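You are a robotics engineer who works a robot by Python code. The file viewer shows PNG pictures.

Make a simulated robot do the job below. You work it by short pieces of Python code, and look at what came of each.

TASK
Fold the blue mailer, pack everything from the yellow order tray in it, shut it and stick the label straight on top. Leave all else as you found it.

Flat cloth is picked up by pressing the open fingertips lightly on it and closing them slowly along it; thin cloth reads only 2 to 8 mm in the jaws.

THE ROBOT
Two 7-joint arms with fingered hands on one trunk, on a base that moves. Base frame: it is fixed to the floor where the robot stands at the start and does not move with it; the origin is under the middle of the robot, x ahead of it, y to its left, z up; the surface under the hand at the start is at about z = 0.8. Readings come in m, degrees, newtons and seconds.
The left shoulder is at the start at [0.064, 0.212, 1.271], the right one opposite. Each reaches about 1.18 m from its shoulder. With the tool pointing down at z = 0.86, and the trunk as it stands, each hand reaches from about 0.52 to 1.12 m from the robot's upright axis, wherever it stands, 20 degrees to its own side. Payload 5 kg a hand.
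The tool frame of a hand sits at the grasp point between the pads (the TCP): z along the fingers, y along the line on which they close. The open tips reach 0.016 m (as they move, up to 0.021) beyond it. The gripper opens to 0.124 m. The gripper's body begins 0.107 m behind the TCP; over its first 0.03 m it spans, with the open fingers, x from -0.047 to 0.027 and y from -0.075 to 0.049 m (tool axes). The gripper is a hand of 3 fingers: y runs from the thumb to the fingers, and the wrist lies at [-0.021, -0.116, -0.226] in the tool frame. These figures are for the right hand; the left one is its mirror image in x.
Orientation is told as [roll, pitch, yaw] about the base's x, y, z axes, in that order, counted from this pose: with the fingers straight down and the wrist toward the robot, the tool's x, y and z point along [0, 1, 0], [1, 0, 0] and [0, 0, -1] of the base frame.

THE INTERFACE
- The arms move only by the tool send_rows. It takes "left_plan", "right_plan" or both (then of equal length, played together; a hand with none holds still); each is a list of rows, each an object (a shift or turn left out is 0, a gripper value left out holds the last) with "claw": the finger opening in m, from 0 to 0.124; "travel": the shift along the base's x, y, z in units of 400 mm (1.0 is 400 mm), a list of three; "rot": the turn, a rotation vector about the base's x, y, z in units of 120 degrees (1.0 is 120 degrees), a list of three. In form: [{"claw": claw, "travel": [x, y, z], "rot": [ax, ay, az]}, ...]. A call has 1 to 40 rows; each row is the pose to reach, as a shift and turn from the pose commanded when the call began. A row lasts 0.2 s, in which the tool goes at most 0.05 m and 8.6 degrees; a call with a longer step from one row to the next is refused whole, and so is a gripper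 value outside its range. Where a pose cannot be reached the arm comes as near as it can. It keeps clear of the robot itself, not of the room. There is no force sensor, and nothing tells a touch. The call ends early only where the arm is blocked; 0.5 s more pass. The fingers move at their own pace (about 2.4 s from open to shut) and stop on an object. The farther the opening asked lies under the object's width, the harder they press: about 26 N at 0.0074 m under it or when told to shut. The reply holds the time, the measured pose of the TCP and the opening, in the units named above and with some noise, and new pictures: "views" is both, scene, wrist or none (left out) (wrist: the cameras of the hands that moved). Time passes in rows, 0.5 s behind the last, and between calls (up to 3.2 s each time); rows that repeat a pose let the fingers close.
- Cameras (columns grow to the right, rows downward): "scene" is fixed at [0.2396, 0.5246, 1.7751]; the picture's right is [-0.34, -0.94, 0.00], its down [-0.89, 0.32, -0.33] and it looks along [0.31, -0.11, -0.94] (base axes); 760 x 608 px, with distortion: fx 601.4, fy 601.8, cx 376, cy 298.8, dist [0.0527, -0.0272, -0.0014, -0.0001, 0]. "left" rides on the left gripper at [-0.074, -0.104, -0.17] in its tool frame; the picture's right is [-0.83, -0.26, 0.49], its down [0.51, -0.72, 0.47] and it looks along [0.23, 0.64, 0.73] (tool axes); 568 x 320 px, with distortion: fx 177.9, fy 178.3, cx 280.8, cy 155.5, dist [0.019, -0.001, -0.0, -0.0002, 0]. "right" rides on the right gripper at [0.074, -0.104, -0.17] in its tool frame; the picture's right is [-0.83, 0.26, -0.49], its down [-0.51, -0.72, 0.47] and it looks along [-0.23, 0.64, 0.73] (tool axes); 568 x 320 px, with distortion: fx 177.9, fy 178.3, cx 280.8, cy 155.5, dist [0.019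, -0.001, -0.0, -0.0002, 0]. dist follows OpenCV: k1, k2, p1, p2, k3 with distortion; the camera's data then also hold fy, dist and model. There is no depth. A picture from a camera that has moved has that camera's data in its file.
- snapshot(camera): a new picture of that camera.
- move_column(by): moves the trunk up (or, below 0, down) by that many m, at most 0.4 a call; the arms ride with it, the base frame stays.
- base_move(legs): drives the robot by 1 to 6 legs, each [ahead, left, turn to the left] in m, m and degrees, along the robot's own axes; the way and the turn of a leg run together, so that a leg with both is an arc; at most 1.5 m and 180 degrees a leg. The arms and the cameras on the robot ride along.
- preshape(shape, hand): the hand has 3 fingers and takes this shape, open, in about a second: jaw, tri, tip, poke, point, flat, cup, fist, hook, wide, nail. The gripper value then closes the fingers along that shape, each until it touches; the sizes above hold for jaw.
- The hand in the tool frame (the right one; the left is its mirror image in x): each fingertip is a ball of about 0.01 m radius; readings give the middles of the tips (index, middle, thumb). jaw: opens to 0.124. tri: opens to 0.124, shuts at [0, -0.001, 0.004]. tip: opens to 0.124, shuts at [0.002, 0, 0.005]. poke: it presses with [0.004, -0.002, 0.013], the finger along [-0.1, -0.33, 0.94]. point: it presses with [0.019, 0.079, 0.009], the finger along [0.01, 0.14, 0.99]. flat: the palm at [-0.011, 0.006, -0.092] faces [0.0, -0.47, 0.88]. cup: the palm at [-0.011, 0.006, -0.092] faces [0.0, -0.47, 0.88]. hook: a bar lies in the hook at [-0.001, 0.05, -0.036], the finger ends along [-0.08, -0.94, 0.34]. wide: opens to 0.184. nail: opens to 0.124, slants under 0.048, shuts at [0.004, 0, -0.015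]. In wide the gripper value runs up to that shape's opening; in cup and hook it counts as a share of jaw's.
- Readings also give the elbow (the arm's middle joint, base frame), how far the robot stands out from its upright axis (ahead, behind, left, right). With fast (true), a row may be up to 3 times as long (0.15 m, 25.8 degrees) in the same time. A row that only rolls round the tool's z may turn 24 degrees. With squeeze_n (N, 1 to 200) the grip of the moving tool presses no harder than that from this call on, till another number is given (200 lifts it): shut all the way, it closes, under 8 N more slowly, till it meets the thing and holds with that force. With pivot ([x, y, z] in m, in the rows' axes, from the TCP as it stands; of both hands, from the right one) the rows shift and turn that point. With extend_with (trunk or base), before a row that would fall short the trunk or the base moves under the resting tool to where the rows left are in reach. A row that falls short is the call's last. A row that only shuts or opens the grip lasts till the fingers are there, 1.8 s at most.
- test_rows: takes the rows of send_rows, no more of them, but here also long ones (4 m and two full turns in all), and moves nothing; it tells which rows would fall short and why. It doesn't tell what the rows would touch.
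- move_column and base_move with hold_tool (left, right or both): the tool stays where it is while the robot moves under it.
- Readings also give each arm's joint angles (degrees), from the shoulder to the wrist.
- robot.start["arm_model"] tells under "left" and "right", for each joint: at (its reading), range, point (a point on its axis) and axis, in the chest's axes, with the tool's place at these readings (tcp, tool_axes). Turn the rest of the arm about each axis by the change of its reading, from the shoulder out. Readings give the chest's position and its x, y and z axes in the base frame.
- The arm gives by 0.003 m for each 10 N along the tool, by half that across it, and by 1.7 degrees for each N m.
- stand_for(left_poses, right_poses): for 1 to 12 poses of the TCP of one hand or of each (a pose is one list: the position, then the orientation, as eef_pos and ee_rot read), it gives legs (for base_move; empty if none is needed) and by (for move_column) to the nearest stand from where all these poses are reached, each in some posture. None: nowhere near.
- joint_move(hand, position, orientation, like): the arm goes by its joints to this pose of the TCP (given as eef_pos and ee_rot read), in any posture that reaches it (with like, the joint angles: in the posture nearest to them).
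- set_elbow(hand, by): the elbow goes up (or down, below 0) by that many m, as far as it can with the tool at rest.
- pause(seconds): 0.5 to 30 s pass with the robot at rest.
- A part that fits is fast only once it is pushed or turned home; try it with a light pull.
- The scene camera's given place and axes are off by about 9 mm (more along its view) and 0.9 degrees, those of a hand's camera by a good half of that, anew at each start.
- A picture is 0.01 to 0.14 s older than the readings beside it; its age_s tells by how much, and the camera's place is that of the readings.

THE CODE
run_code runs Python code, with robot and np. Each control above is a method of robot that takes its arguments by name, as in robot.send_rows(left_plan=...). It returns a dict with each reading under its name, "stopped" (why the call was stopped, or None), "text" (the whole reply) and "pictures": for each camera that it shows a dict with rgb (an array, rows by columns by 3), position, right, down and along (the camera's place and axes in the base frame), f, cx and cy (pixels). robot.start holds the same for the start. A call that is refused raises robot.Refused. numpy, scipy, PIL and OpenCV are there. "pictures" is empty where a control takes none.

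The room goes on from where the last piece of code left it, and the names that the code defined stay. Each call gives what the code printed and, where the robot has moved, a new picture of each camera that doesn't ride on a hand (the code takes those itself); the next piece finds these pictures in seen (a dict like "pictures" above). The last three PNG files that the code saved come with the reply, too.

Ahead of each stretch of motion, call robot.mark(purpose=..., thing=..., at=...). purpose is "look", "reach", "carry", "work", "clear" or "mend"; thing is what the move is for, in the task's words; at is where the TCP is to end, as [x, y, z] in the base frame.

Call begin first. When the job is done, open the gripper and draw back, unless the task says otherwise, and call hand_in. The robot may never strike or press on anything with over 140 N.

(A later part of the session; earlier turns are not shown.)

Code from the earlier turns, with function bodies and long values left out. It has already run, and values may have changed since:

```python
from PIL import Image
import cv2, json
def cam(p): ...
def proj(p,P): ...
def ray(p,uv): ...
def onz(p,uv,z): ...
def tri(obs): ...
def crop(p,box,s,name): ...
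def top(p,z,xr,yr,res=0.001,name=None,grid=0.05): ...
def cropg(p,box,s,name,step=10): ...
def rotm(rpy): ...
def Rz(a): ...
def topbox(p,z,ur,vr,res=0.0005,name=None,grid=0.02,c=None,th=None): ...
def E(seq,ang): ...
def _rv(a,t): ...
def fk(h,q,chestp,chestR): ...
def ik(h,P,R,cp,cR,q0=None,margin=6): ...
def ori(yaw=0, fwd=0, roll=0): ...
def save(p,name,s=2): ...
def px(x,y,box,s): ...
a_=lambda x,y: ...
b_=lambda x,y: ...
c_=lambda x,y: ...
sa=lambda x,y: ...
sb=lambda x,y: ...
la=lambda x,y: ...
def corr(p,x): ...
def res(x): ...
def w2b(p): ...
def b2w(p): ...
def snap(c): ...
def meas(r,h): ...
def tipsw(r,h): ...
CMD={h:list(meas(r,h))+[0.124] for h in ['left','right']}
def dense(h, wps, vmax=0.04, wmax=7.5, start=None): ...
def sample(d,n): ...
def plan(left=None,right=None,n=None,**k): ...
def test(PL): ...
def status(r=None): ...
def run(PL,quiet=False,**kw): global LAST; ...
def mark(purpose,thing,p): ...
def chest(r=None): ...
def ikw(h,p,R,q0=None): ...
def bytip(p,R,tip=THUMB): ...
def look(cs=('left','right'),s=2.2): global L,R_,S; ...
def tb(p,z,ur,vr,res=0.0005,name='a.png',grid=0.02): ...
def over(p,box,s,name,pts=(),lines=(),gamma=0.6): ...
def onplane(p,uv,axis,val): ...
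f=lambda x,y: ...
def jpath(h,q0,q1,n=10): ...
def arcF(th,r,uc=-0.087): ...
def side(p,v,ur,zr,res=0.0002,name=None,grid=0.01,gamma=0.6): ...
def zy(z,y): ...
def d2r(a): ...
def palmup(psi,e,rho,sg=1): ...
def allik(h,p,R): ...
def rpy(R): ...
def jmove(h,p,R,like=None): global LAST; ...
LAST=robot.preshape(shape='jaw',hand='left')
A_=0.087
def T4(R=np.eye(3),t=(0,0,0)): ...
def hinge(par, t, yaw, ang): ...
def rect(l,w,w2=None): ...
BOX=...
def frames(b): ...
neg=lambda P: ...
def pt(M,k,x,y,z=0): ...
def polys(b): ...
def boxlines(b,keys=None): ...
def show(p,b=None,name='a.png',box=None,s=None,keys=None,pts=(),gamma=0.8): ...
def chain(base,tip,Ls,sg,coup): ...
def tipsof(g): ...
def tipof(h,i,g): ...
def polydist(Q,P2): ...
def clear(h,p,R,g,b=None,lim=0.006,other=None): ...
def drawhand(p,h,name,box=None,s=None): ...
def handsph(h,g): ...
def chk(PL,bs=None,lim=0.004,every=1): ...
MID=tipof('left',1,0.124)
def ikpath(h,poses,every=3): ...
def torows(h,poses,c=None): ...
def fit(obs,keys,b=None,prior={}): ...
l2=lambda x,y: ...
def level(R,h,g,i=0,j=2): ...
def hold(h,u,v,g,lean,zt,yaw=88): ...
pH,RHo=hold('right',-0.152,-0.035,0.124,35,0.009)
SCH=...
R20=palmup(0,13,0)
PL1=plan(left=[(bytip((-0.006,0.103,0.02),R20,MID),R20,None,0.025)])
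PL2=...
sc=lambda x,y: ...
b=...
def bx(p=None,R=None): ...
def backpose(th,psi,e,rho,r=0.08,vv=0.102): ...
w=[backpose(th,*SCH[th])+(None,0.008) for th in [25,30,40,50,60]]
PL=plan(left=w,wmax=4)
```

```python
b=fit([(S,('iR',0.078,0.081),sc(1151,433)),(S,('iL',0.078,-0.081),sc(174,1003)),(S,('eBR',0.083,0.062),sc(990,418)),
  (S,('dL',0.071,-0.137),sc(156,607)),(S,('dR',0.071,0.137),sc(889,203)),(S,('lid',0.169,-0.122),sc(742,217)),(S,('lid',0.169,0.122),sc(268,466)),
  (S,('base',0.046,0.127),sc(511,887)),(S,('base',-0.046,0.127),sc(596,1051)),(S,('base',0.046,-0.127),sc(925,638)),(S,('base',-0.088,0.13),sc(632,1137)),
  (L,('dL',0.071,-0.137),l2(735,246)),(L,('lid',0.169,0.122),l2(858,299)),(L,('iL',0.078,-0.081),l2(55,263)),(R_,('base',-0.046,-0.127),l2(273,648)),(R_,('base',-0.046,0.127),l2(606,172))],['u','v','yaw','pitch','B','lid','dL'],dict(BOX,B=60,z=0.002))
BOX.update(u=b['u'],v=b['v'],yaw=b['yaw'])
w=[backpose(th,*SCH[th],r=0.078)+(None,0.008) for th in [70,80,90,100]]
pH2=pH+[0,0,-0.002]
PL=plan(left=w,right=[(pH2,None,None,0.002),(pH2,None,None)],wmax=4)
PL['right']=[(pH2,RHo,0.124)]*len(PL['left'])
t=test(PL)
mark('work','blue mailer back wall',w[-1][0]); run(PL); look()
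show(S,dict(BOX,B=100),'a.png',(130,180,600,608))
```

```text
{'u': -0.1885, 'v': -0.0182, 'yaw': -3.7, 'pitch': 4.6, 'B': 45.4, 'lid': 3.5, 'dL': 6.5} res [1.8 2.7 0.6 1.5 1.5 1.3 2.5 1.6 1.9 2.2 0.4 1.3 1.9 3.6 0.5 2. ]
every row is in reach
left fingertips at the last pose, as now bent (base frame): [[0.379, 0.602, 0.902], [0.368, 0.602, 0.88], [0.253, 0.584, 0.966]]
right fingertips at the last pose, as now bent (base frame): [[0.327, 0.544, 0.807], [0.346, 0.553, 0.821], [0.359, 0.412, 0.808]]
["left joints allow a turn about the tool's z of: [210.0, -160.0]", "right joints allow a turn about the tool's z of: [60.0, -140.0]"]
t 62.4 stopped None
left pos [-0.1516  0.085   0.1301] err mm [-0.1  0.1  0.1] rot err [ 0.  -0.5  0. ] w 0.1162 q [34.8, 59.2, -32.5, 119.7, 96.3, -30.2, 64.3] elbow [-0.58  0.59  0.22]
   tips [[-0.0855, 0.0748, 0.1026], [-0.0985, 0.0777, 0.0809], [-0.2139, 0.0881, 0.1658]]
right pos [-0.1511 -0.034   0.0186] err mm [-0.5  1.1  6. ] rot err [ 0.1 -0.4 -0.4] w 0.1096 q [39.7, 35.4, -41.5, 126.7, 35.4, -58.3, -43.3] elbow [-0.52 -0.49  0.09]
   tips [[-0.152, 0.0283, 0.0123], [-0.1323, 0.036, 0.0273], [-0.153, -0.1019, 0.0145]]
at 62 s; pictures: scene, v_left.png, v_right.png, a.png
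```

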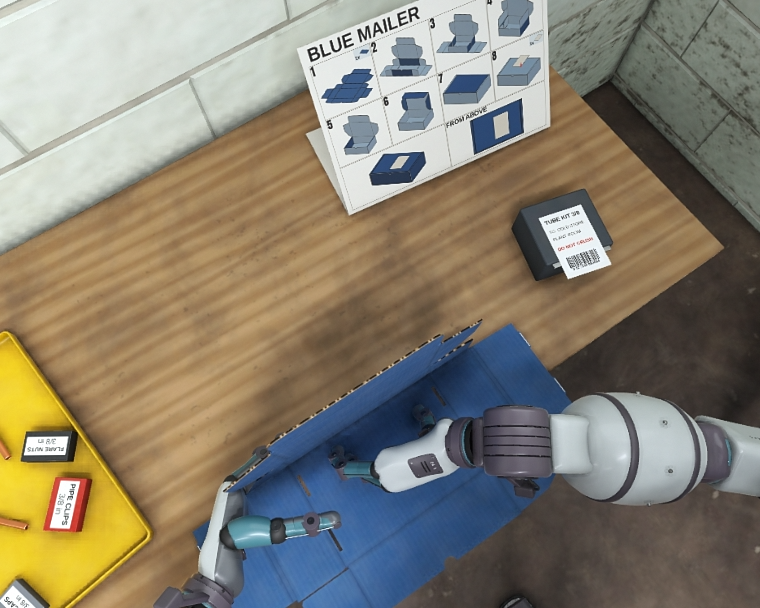

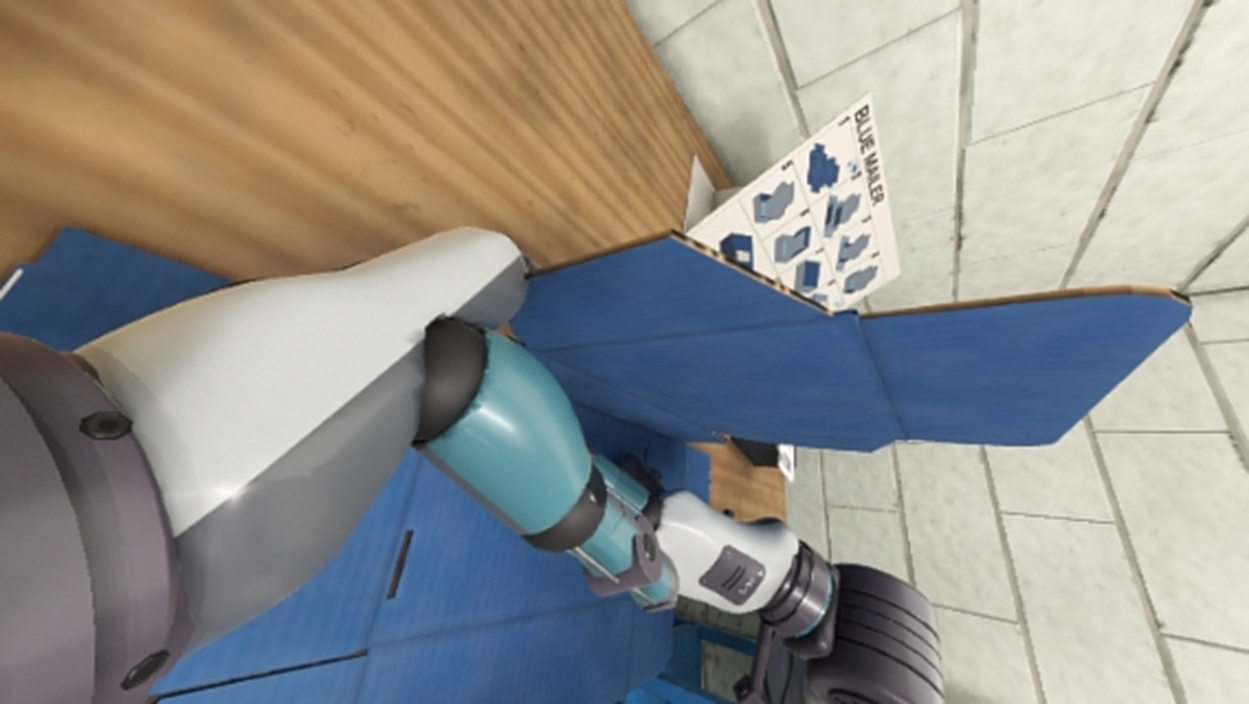

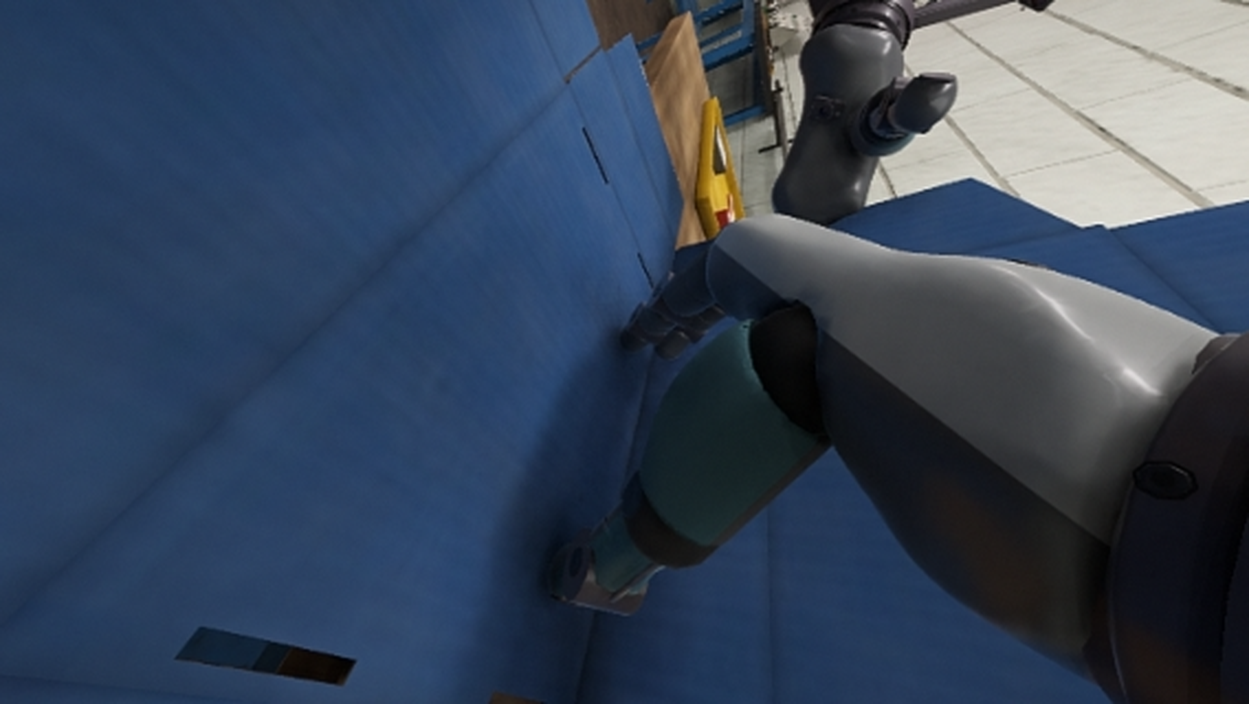

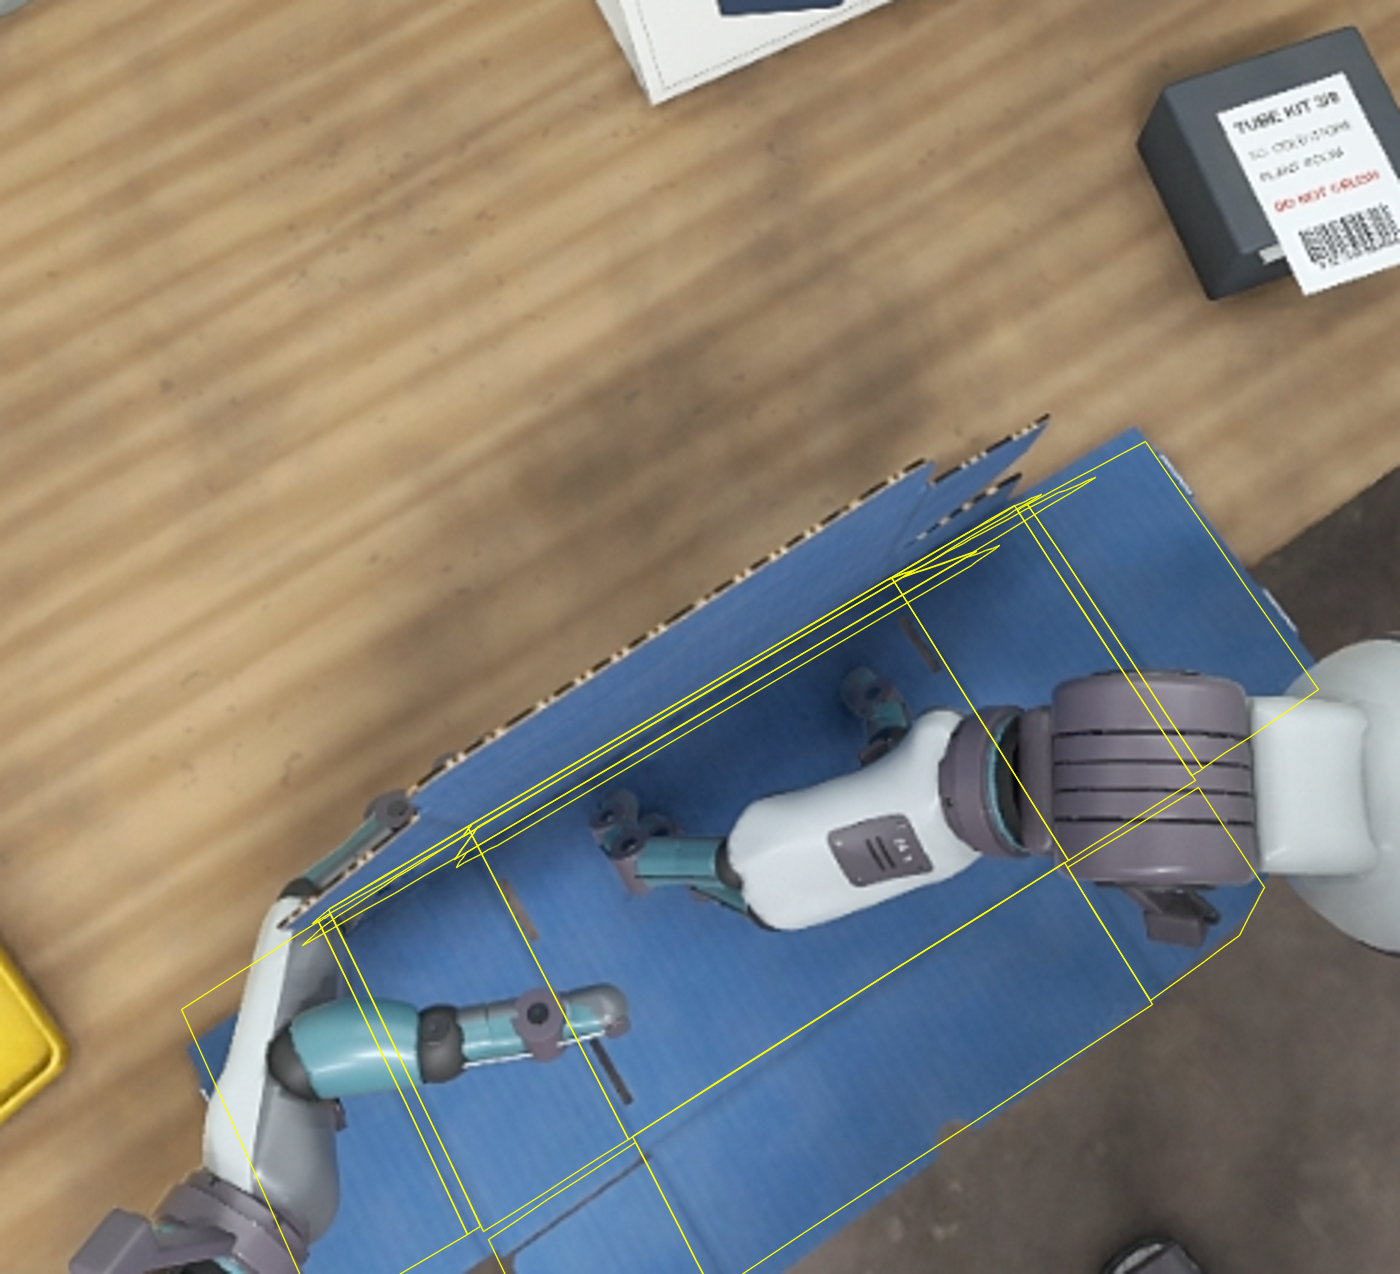

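```python
b=fit([(S,('iR',0.078,0.081),sc(1137,427)),(S,('iL',0.078,-0.081),sc(187,1046)),(S,('eBR',0.083,0.062),sc(1019,476)),
  (S,('dL',0.071,-0.137),sc(279,925)),(S,('dR',0.071,0.137),sc(1049,415)),
  (S,('base',0.046,0.127),sc(520,910)),(S,('base',-0.046,0.127),sc(613,1073)),(S,('base',0.046,-0.127),sc(920,644)),(S,('base',-0.088,0.13),sc(650,1155)),
  (L,('dL',0.071,-0.137),l2(676,232)),(L,('lid',0.169,0.122),l2(853,311)),(L,('iL',0.078,-0.081),l2(68,226)),(L,('base',-0.046,0.127),l2(401,564)),(L,('base',-0.088,0.13),l2(367,653)),(R_,('base',-0.046,-0.127),l2(265,656)),(R_,('base',-0.046,0.127),l2(595,155)),(R_,('dL',0.071,-0.137),l2(972,178)),(R_,('lid',0.169,0.122),l2(1103,225))],['u','v','yaw','pitch','B','lid','dL'],dict(BOX,B=90,z=0.001))
BOX.update(u=b['u'],v=b['v'],yaw=b['yaw'])
show(S,b,'a.png',(130,280,600,608)); show(R_,b,'b.png')
print(clear('left',*meas(LAST,'left'),0.124,b))
for th in [100,110,120,125]:
    p,R=backpose(th,*SCH[min(130,int(round(th/10)*10))],r=0.078); print(th,p.round(3),clear('left',p,R,0.124,dict(BOX,B=th),0.003,CMD['right']),clear('right',*meas(LAST,'right'),0.115,dict(BOX,B=th),0.01))
```

```text
{'u': -0.1938, 'v': -0.0175, 'yaw': -1.1, 'pitch': 1.6, 'B': 88.7, 'lid': 3.8, 'dL': 3.6} res [2.4 1.2 0.9 1.8 1.8 1.4 0.9 1.1 0.3 0.9 2.1 1.1 1.6 1.1 1.2 1.8 1.8 2.6]
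{'B': ('middle', -3), 'lid': ('middle', -3), 'eBL': ('middle', -1), 'dL': ('index', -2)}
100 [-0.162  0.087  0.13 ] {'B': ('middle', 0), 'lid': ('middle', 0), 'eBL': ('middle', 1), 'dL': ('index', 0)} {'base': ('thumb', -2), 'table': ('thumb', 0)}
110 [-0.18   0.086  0.122] {'B': ('middle', 0), 'lid': ('middle', 0), 'dL': ('palm', -1)} {'base': ('thumb', -2), 'B': ('middle', 6), 'table': ('thumb', 0)}
120 [-0.198  0.085  0.112] {'B': ('middle', 0), 'lid': ('middle', 0), 'dL': ('palm', -2), 'hand': ('middle', 'middle', 28)} {'base': ('thumb', -2), 'B': ('middle', -1), 'lid': ('wrist', -16), 'tuck': ('wrist', -15), 'dR': ('wrist', -15), 'table': ('thumb', 0)}
125 [-0.204  0.085  0.109] {'B': ('middle', 0), 'lid': ('middle', 0), 'dL': ('palm', 0), 'hand': ('middle', 'middle', 25)} {'base': ('thumb', -2), 'B': ('middle', -7), 'lid': ('wrist', -35), 'tuck': ('wrist', -32), 'dR': ('wrist', -34), 'table': ('thumb', 0)}
at 62 s; pictures: a.png, b.png
```

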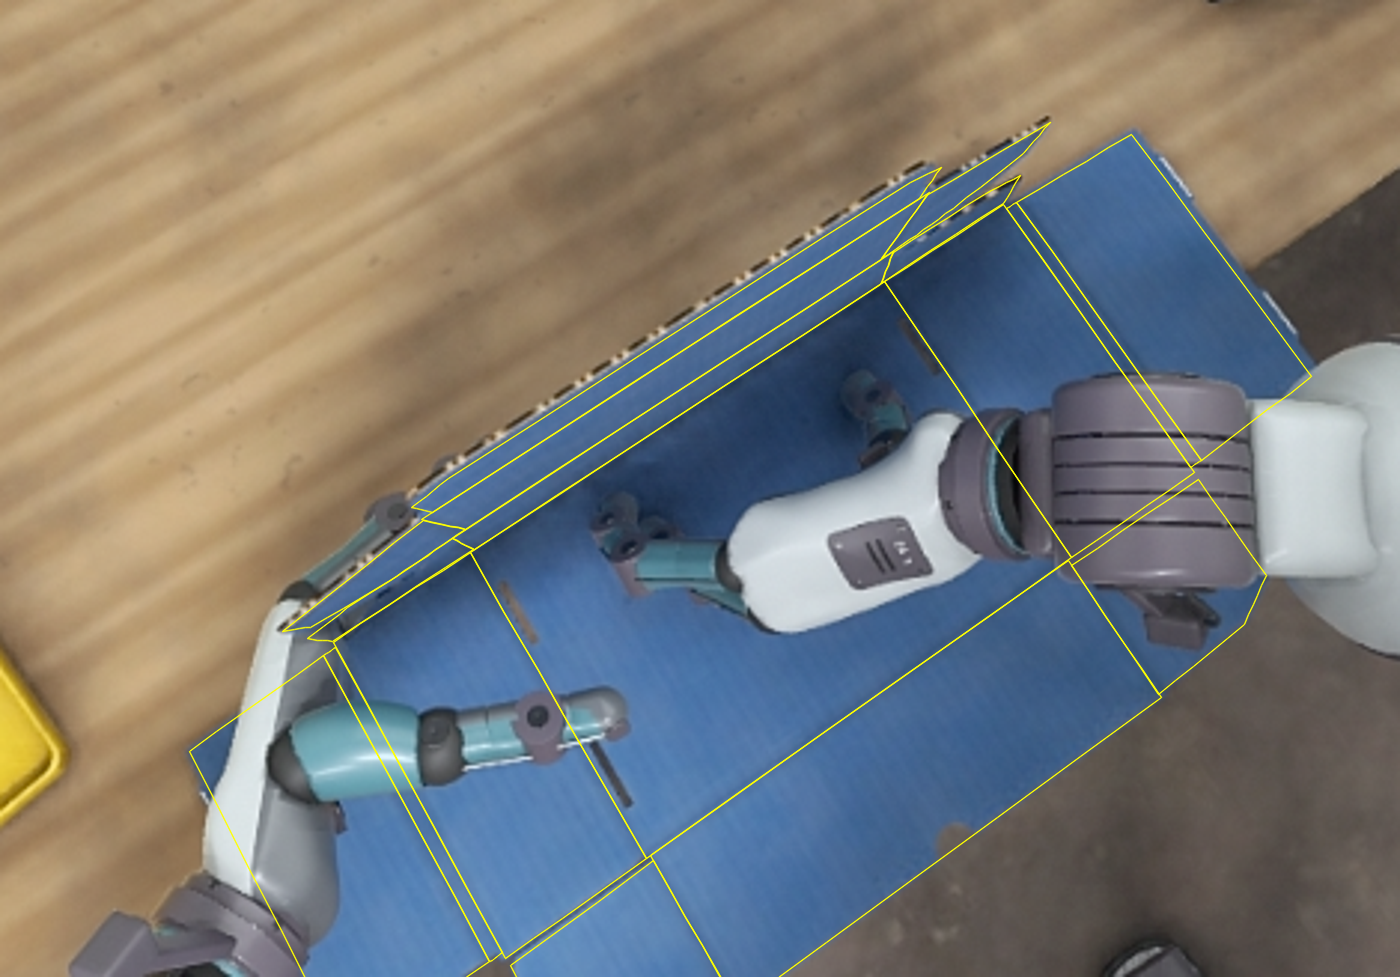

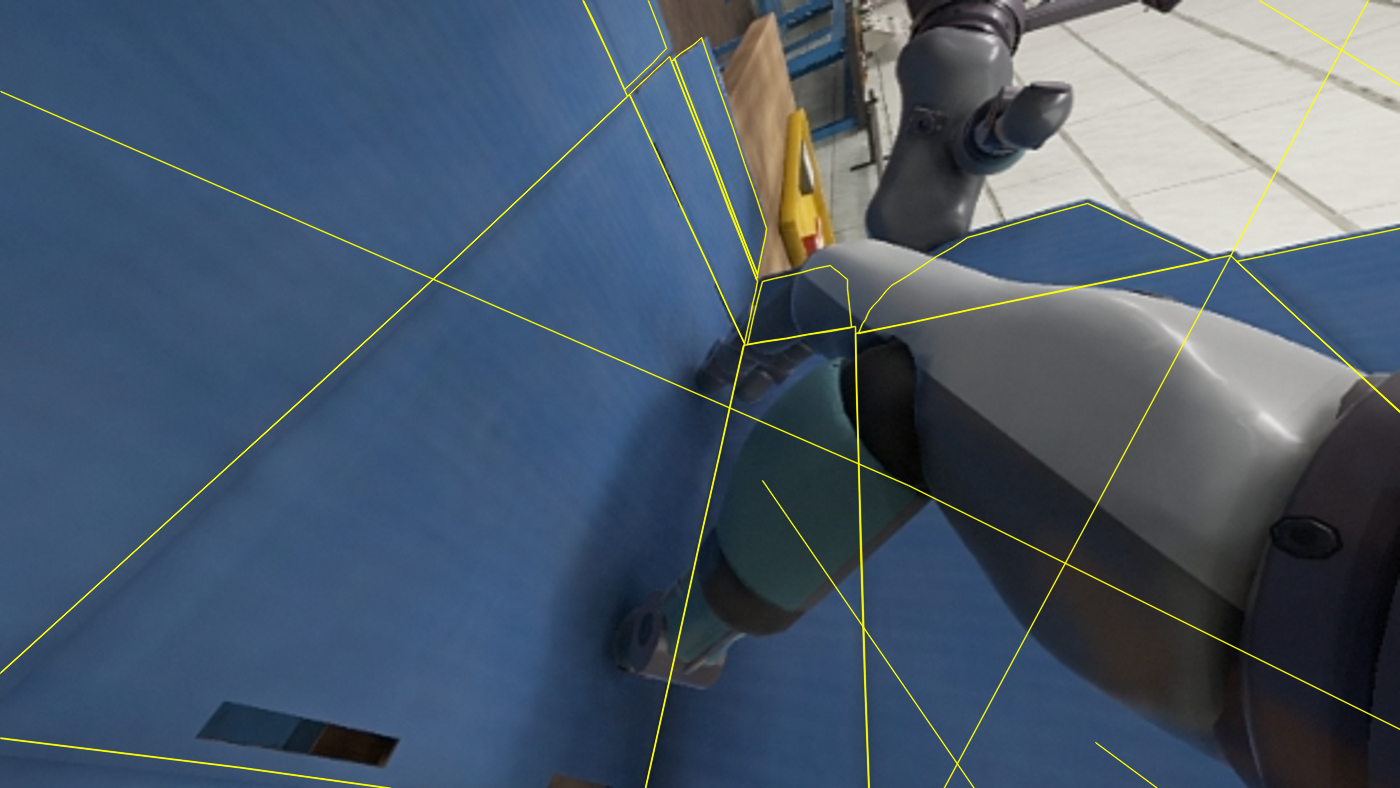

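```python
def over(p,box,s,name,pts=(),lines=(),gamma=0.6):
    im=Image.fromarray((255*(p['rgb']/255.)**gamma).astype(np.uint8)).crop(box)
    im=np.array(im.resize((int(im.width*s),int(im.height*s)),Image.BICUBIC))
    f=lambda uv:(int((uv[0]-box[0]+.5)*s),int((uv[1]-box[1]+.5)*s))
    for X in pts: cv2.circle(im,f(proj(p,w2b(X))[0]),3,(255,0,0),-1)
    for Ls in lines:
        Ls=np.array(Ls); Ls=np.concatenate([np.linspace(a,b,8) for a,b in zip(Ls[:-1],Ls[1:])])
        D=w2b(Ls)-p['position']; ok=(D@p['along'])/np.linalg.norm(D,axis=1)>0.42
        uv=np.clip(proj(p,w2b(Ls)),-2000,2000)
        for i in range(len(uv)-1):
            if ok[i] and ok[i+1]: cv2.line(im,f(uv[i]),f(uv[i+1]),(255,255,0),1,cv2.LINE_AA)
    Image.fromarray(im).save(name)
w=[backpose(100,*SCH[100],r=0.078)+(None,0.009),backpose(110,*SCH[110],r=0.078)+(None,0.009),backpose(119,*SCH[120],r=0.078)+(None,0.009)]
mark('work','blue mailer back wall',w[-1][0]); run(plan(left=w,wmax=6)); look()
show(S,dict(BOX,B=115),'a.png',(130,280,600,608))
```

```text
["left joints allow a turn about the tool's z of: [0.0, -170.0]"]
t 64.2 stopped None
left pos [-0.1974  0.085   0.1131] err mm [-0.8  0.   0.7] rot err [-0.5 -0.2  0.1] w 0.1163 q [24.9, 62.8, -31.9, 125.6, 87.9, -15.4, 58.6] elbow [-0.63  0.6   0.24]
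   tips [[-0.1265, 0.0793, 0.0998], [-0.1331, 0.0845, 0.0765], [-0.2659, 0.0834, 0.135]]
right pos [-0.151  -0.0331  0.0191] err mm [-0.5  2.   6.5] rot err [ 0.  -0.3 -0.1] w 0.1089 q [39.9, 35.5, -41.6, 126.7, 35.8, -58.3, -43.6] elbow [-0.53 -0.49  0.09]
   tips [[-0.1539, 0.0309, 0.013], [-0.1326, 0.037, 0.0277], [-0.1526, -0.101, 0.0151]]
at 64 s; pictures: scene, v_left.png, v_right.png, a.png
```

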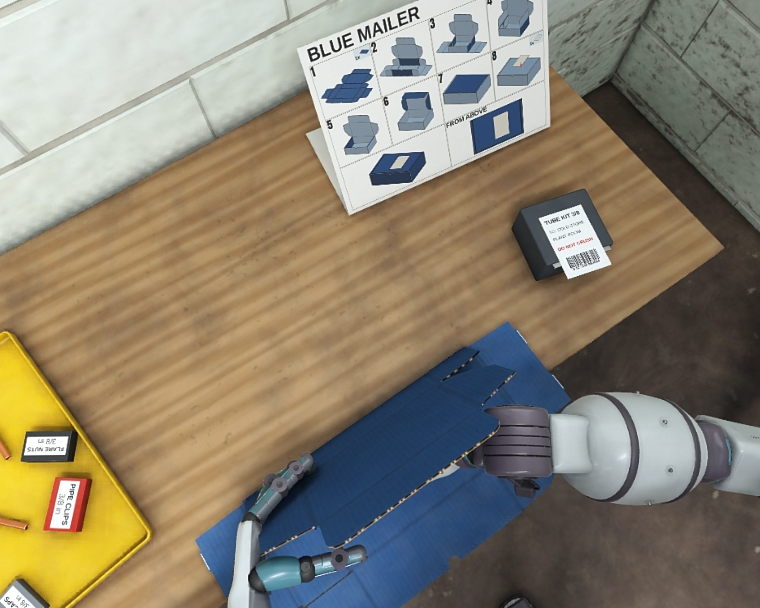

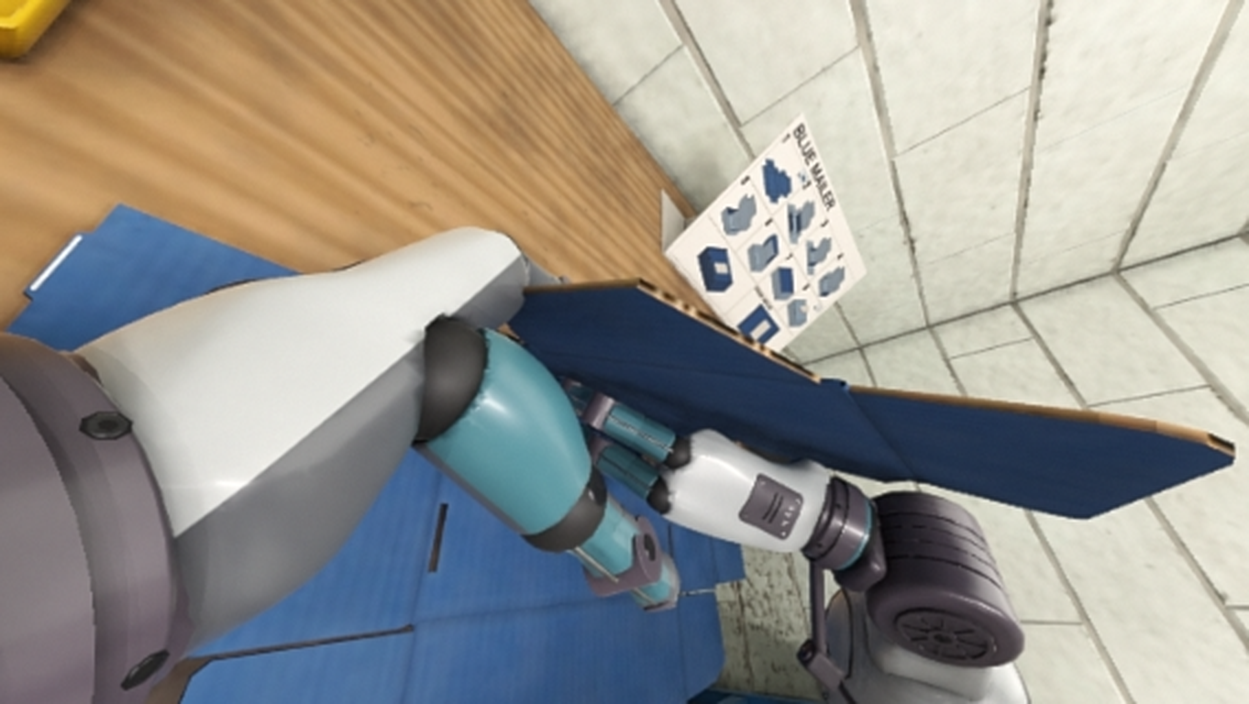

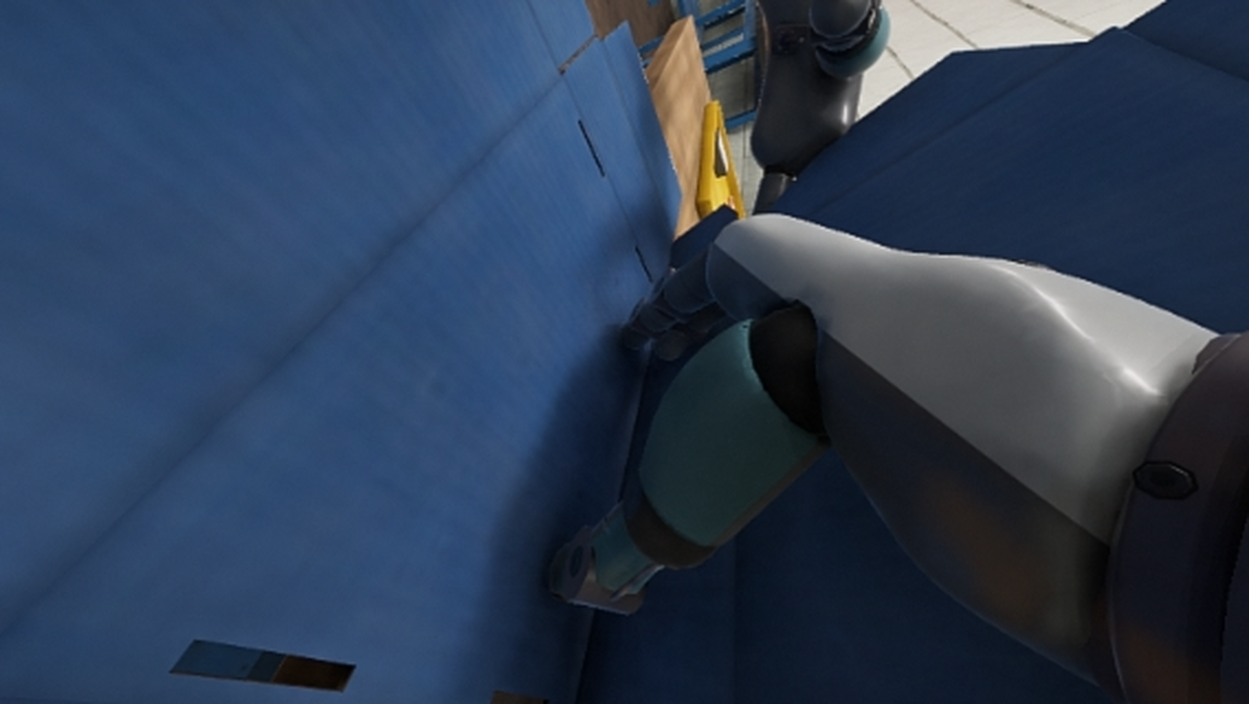

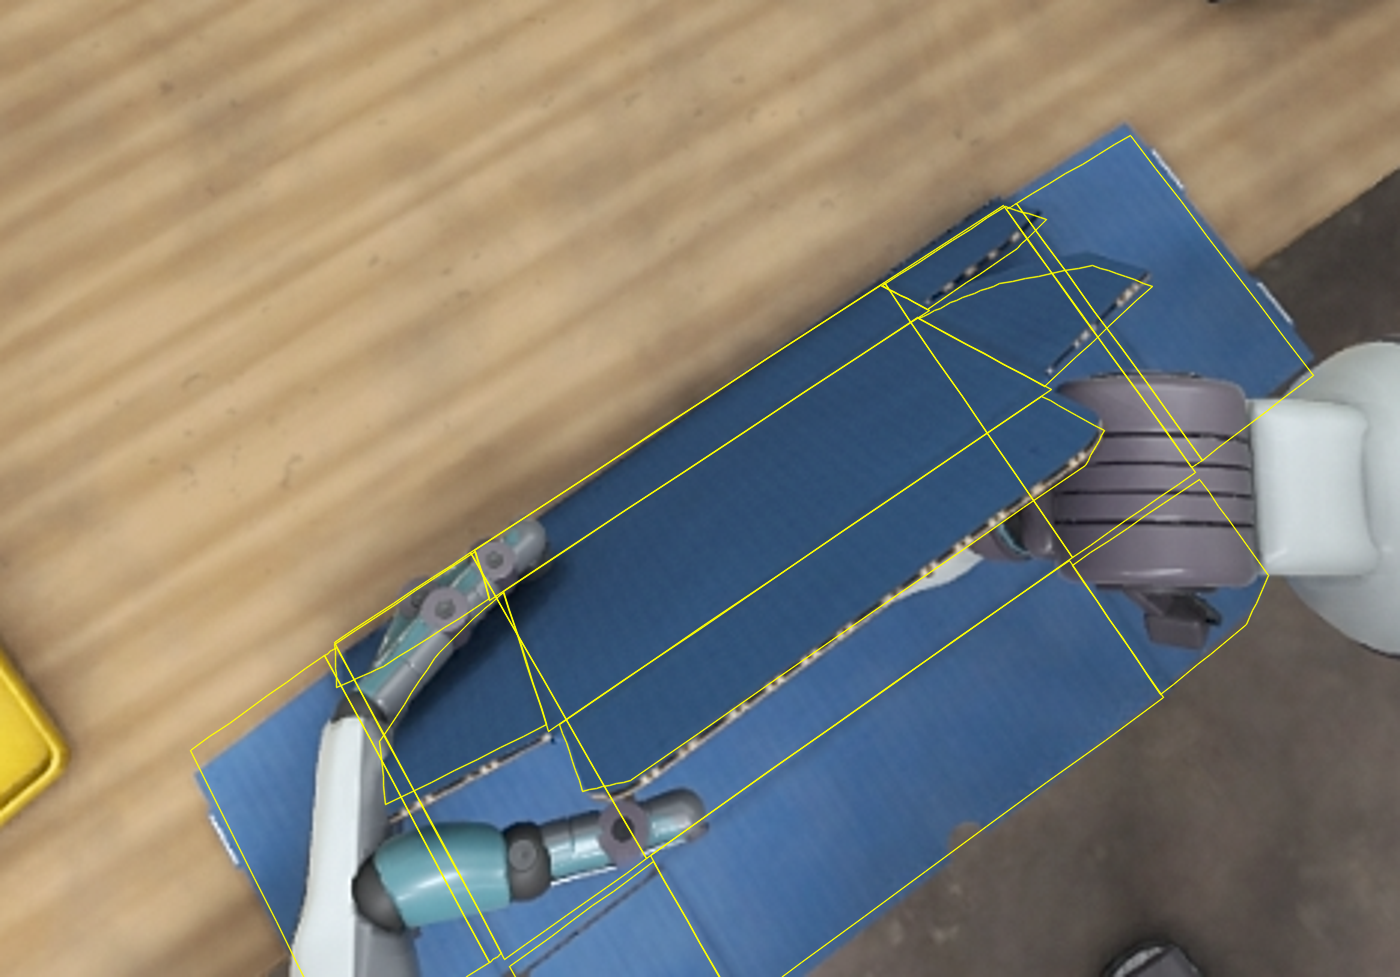

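```python
BOX.update(u=-0.196,yaw=0.5)
w=[backpose(100,*SCH[100],r=0.078)+(None,0.015),backpose(78,*SCH[90],r=0.082,vv=0.115)+(None,0.015)]
mark('clear','blue mailer back wall',w[-1][0]); run(plan(left=w)); look()
show(S,dict(BOX,B=90),'a.png',(130,280,600,608))
```

```text
["left joints allow a turn about the tool's z of: [220.0, -150.0]"]
t 66.0 stopped None
left pos [-0.1276  0.103   0.1366] err mm [ 1.  -1.   0.4] rot err [ 0.1 -0.2  0.1] w 0.1166 q [36.5, 59.6, -31.8, 117.6, 97.6, -33.2, 73.5] elbow [-0.57  0.59  0.22]
   tips [[-0.0657, 0.096, 0.0998], [-0.0811, 0.0968, 0.0806], [-0.1841, 0.1035, 0.1811]]
right pos [-0.1511 -0.0323  0.0169] err mm [-0.5  2.7  4.3] rot err [-0.2 -0.2 -0.1] w 0.1091 q [39.9, 35.4, -41.7, 126.7, 35.8, -58.4, -43.5] elbow [-0.53 -0.49  0.09]
   tips [[-0.1522, 0.0309, 0.0101], [-0.1327, 0.0378, 0.0252], [-0.1526, -0.1003, 0.0132]]
at 66 s; pictures: scene, v_left.png, v_right.png, a.png
```

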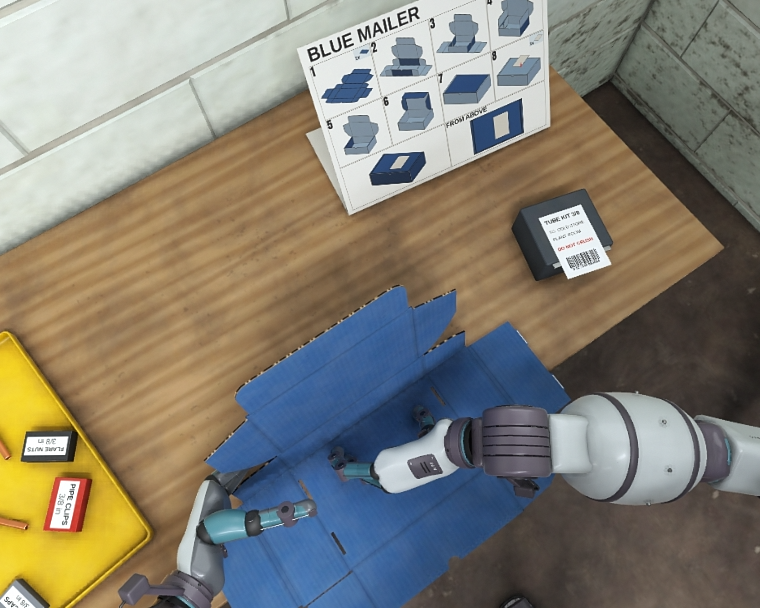

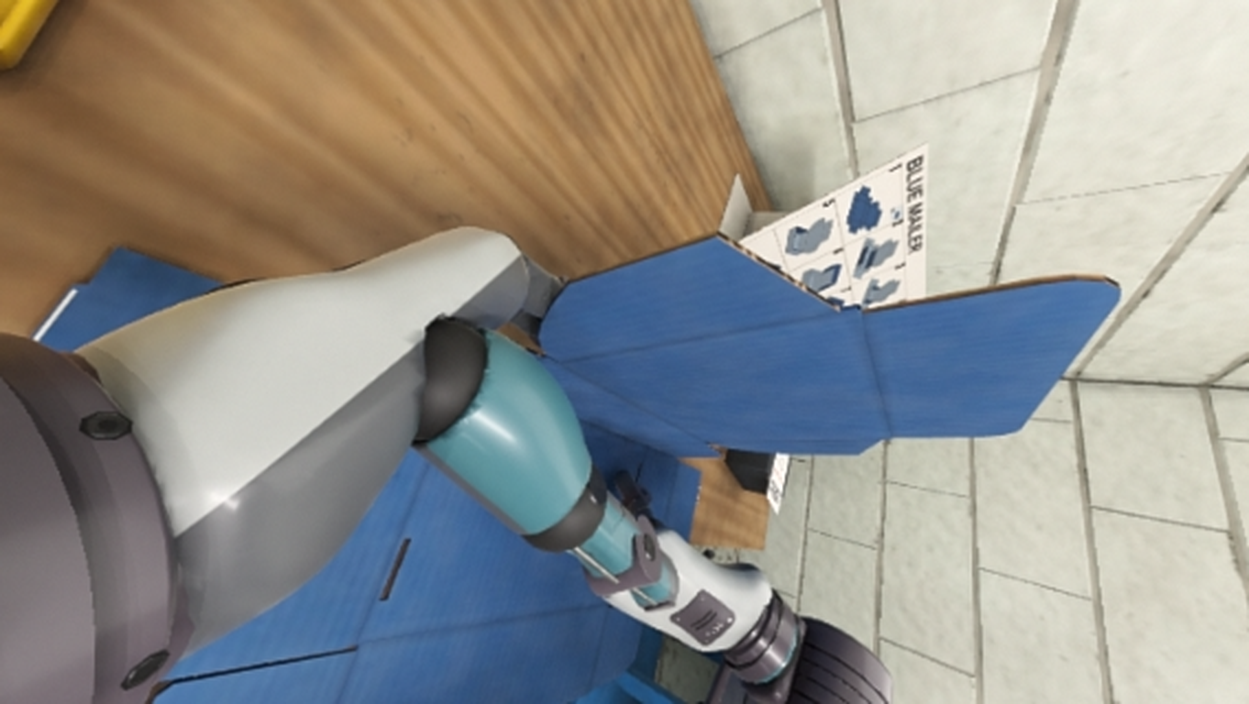

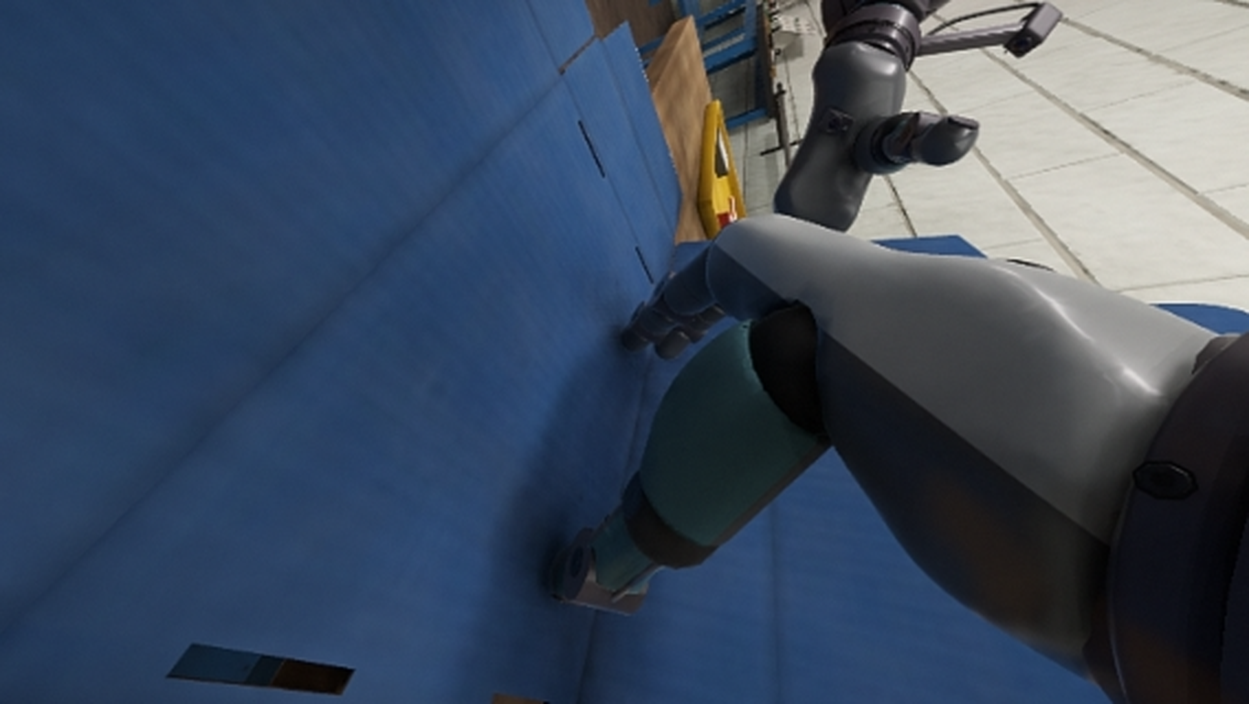

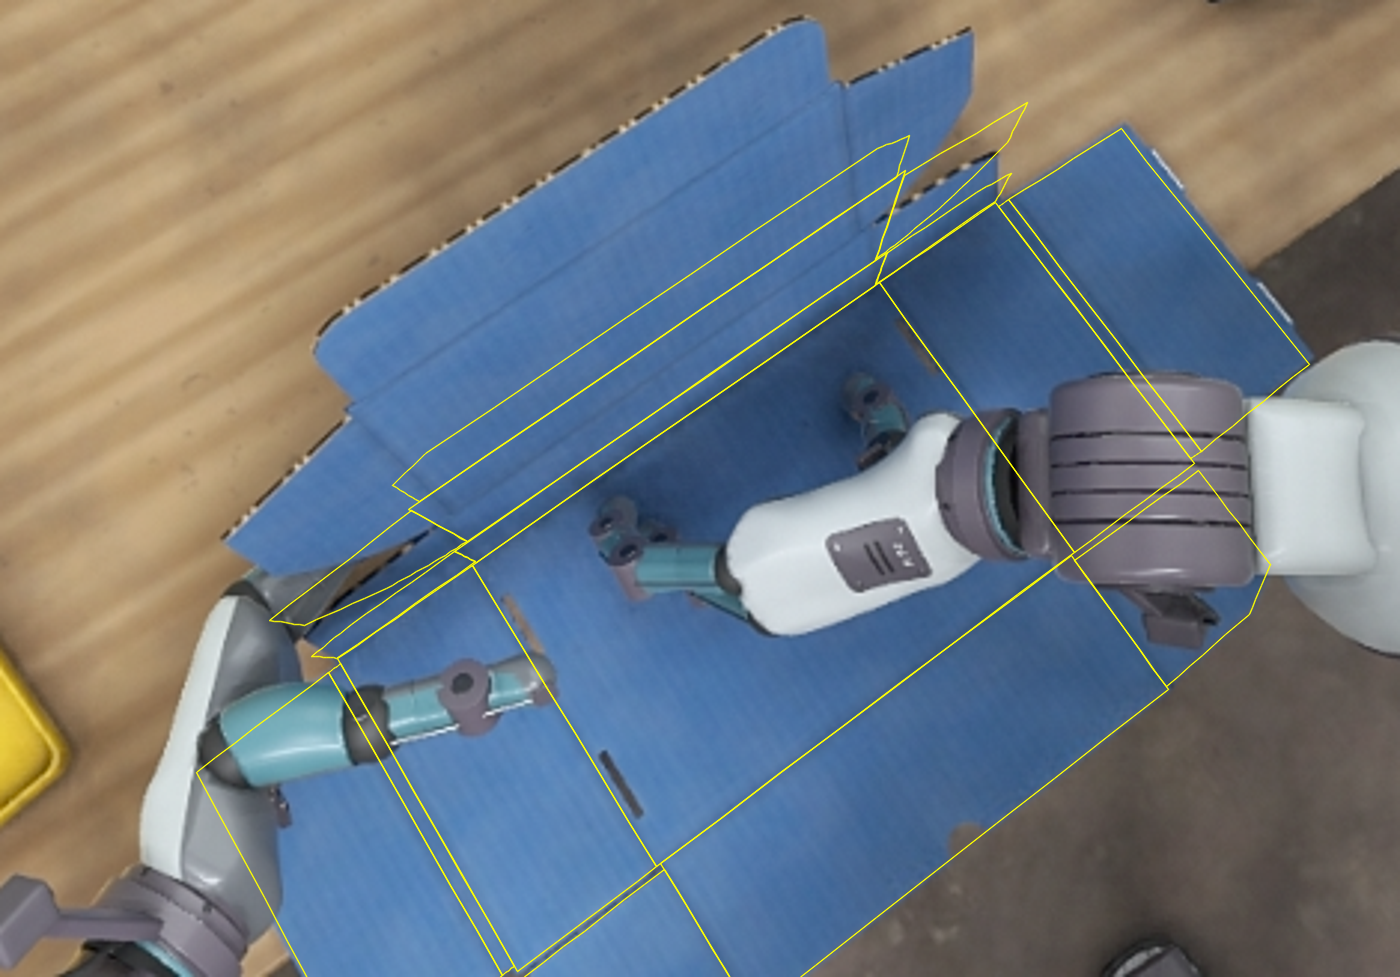

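```python
s2=lambda x,y:px(x,y,(130,280),1400/470)
b=fit([(S,('iR',0.078,0.081),s2(1126,123)),(S,('eBR',0.083,0.062),s2(997,153)),
  (S,('dL',0.071,-0.137),s2(222,539)),(S,('dR',0.071,0.137),s2(971,30)),(S,('lid',0.169,-0.122),s2(843,80)),(S,('lid',0.169,0.122),s2(346,410)),(S,('lid',0,0.122),s2(430,534)),
  (S,('base',0.046,0.127),s2(524,624)),(S,('base',-0.046,0.127),s2(622,784)),(S,('base',0.046,-0.127),s2(915,344)),
  (L,('dL',0.071,-0.137),l2(721,235)),(L,('lid',0.169,0.122),l2(858,307)),(L,('iL',0.078,-0.081),l2(117,247)),(L,('base',-0.046,0.127),l2(395,569)),(L,('base',-0.088,0.13),l2(356,649)),(R_,('base',-0.046,-0.127),l2(260,668)),(R_,('base',-0.046,0.127),l2(592,149))],['u','v','yaw','B','lid','dL'],dict(BOX,B=80,z=0.001))
BOX.update(u=b['u'],v=b['v'],yaw=b['yaw'])
print(clear('left',*meas(LAST,'left'),0.124,b,0.02)); print(LAST['left_fingertips'])
show(S,b,'a.png',(130,280,600,608)); crop(S,(200,420,300,520),10,'b.png')
```

```text
{'u': -0.1979, 'v': -0.0179, 'yaw': 0.6, 'B': 78.3, 'lid': 0.3, 'dL': 2.7} res [2.7 1.3 1.7 1.2 2.2 1.3 9.6 2.2 1.8 2.6 2.8 2.3 2.8 1.1 0.5 3.5 1. ]
{'B': ('middle', 4), 'lid': ('middle', 4), 'eBL': ('middle', 5), 'dL': ('index', 1)}
[[-0.0096, 0.0716, 0.0042], [0.015, 0.0713, 0.0056], [-0.0004, -0.0719, 0.0014]]
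at 66 s; pictures: a.png, b.png
```

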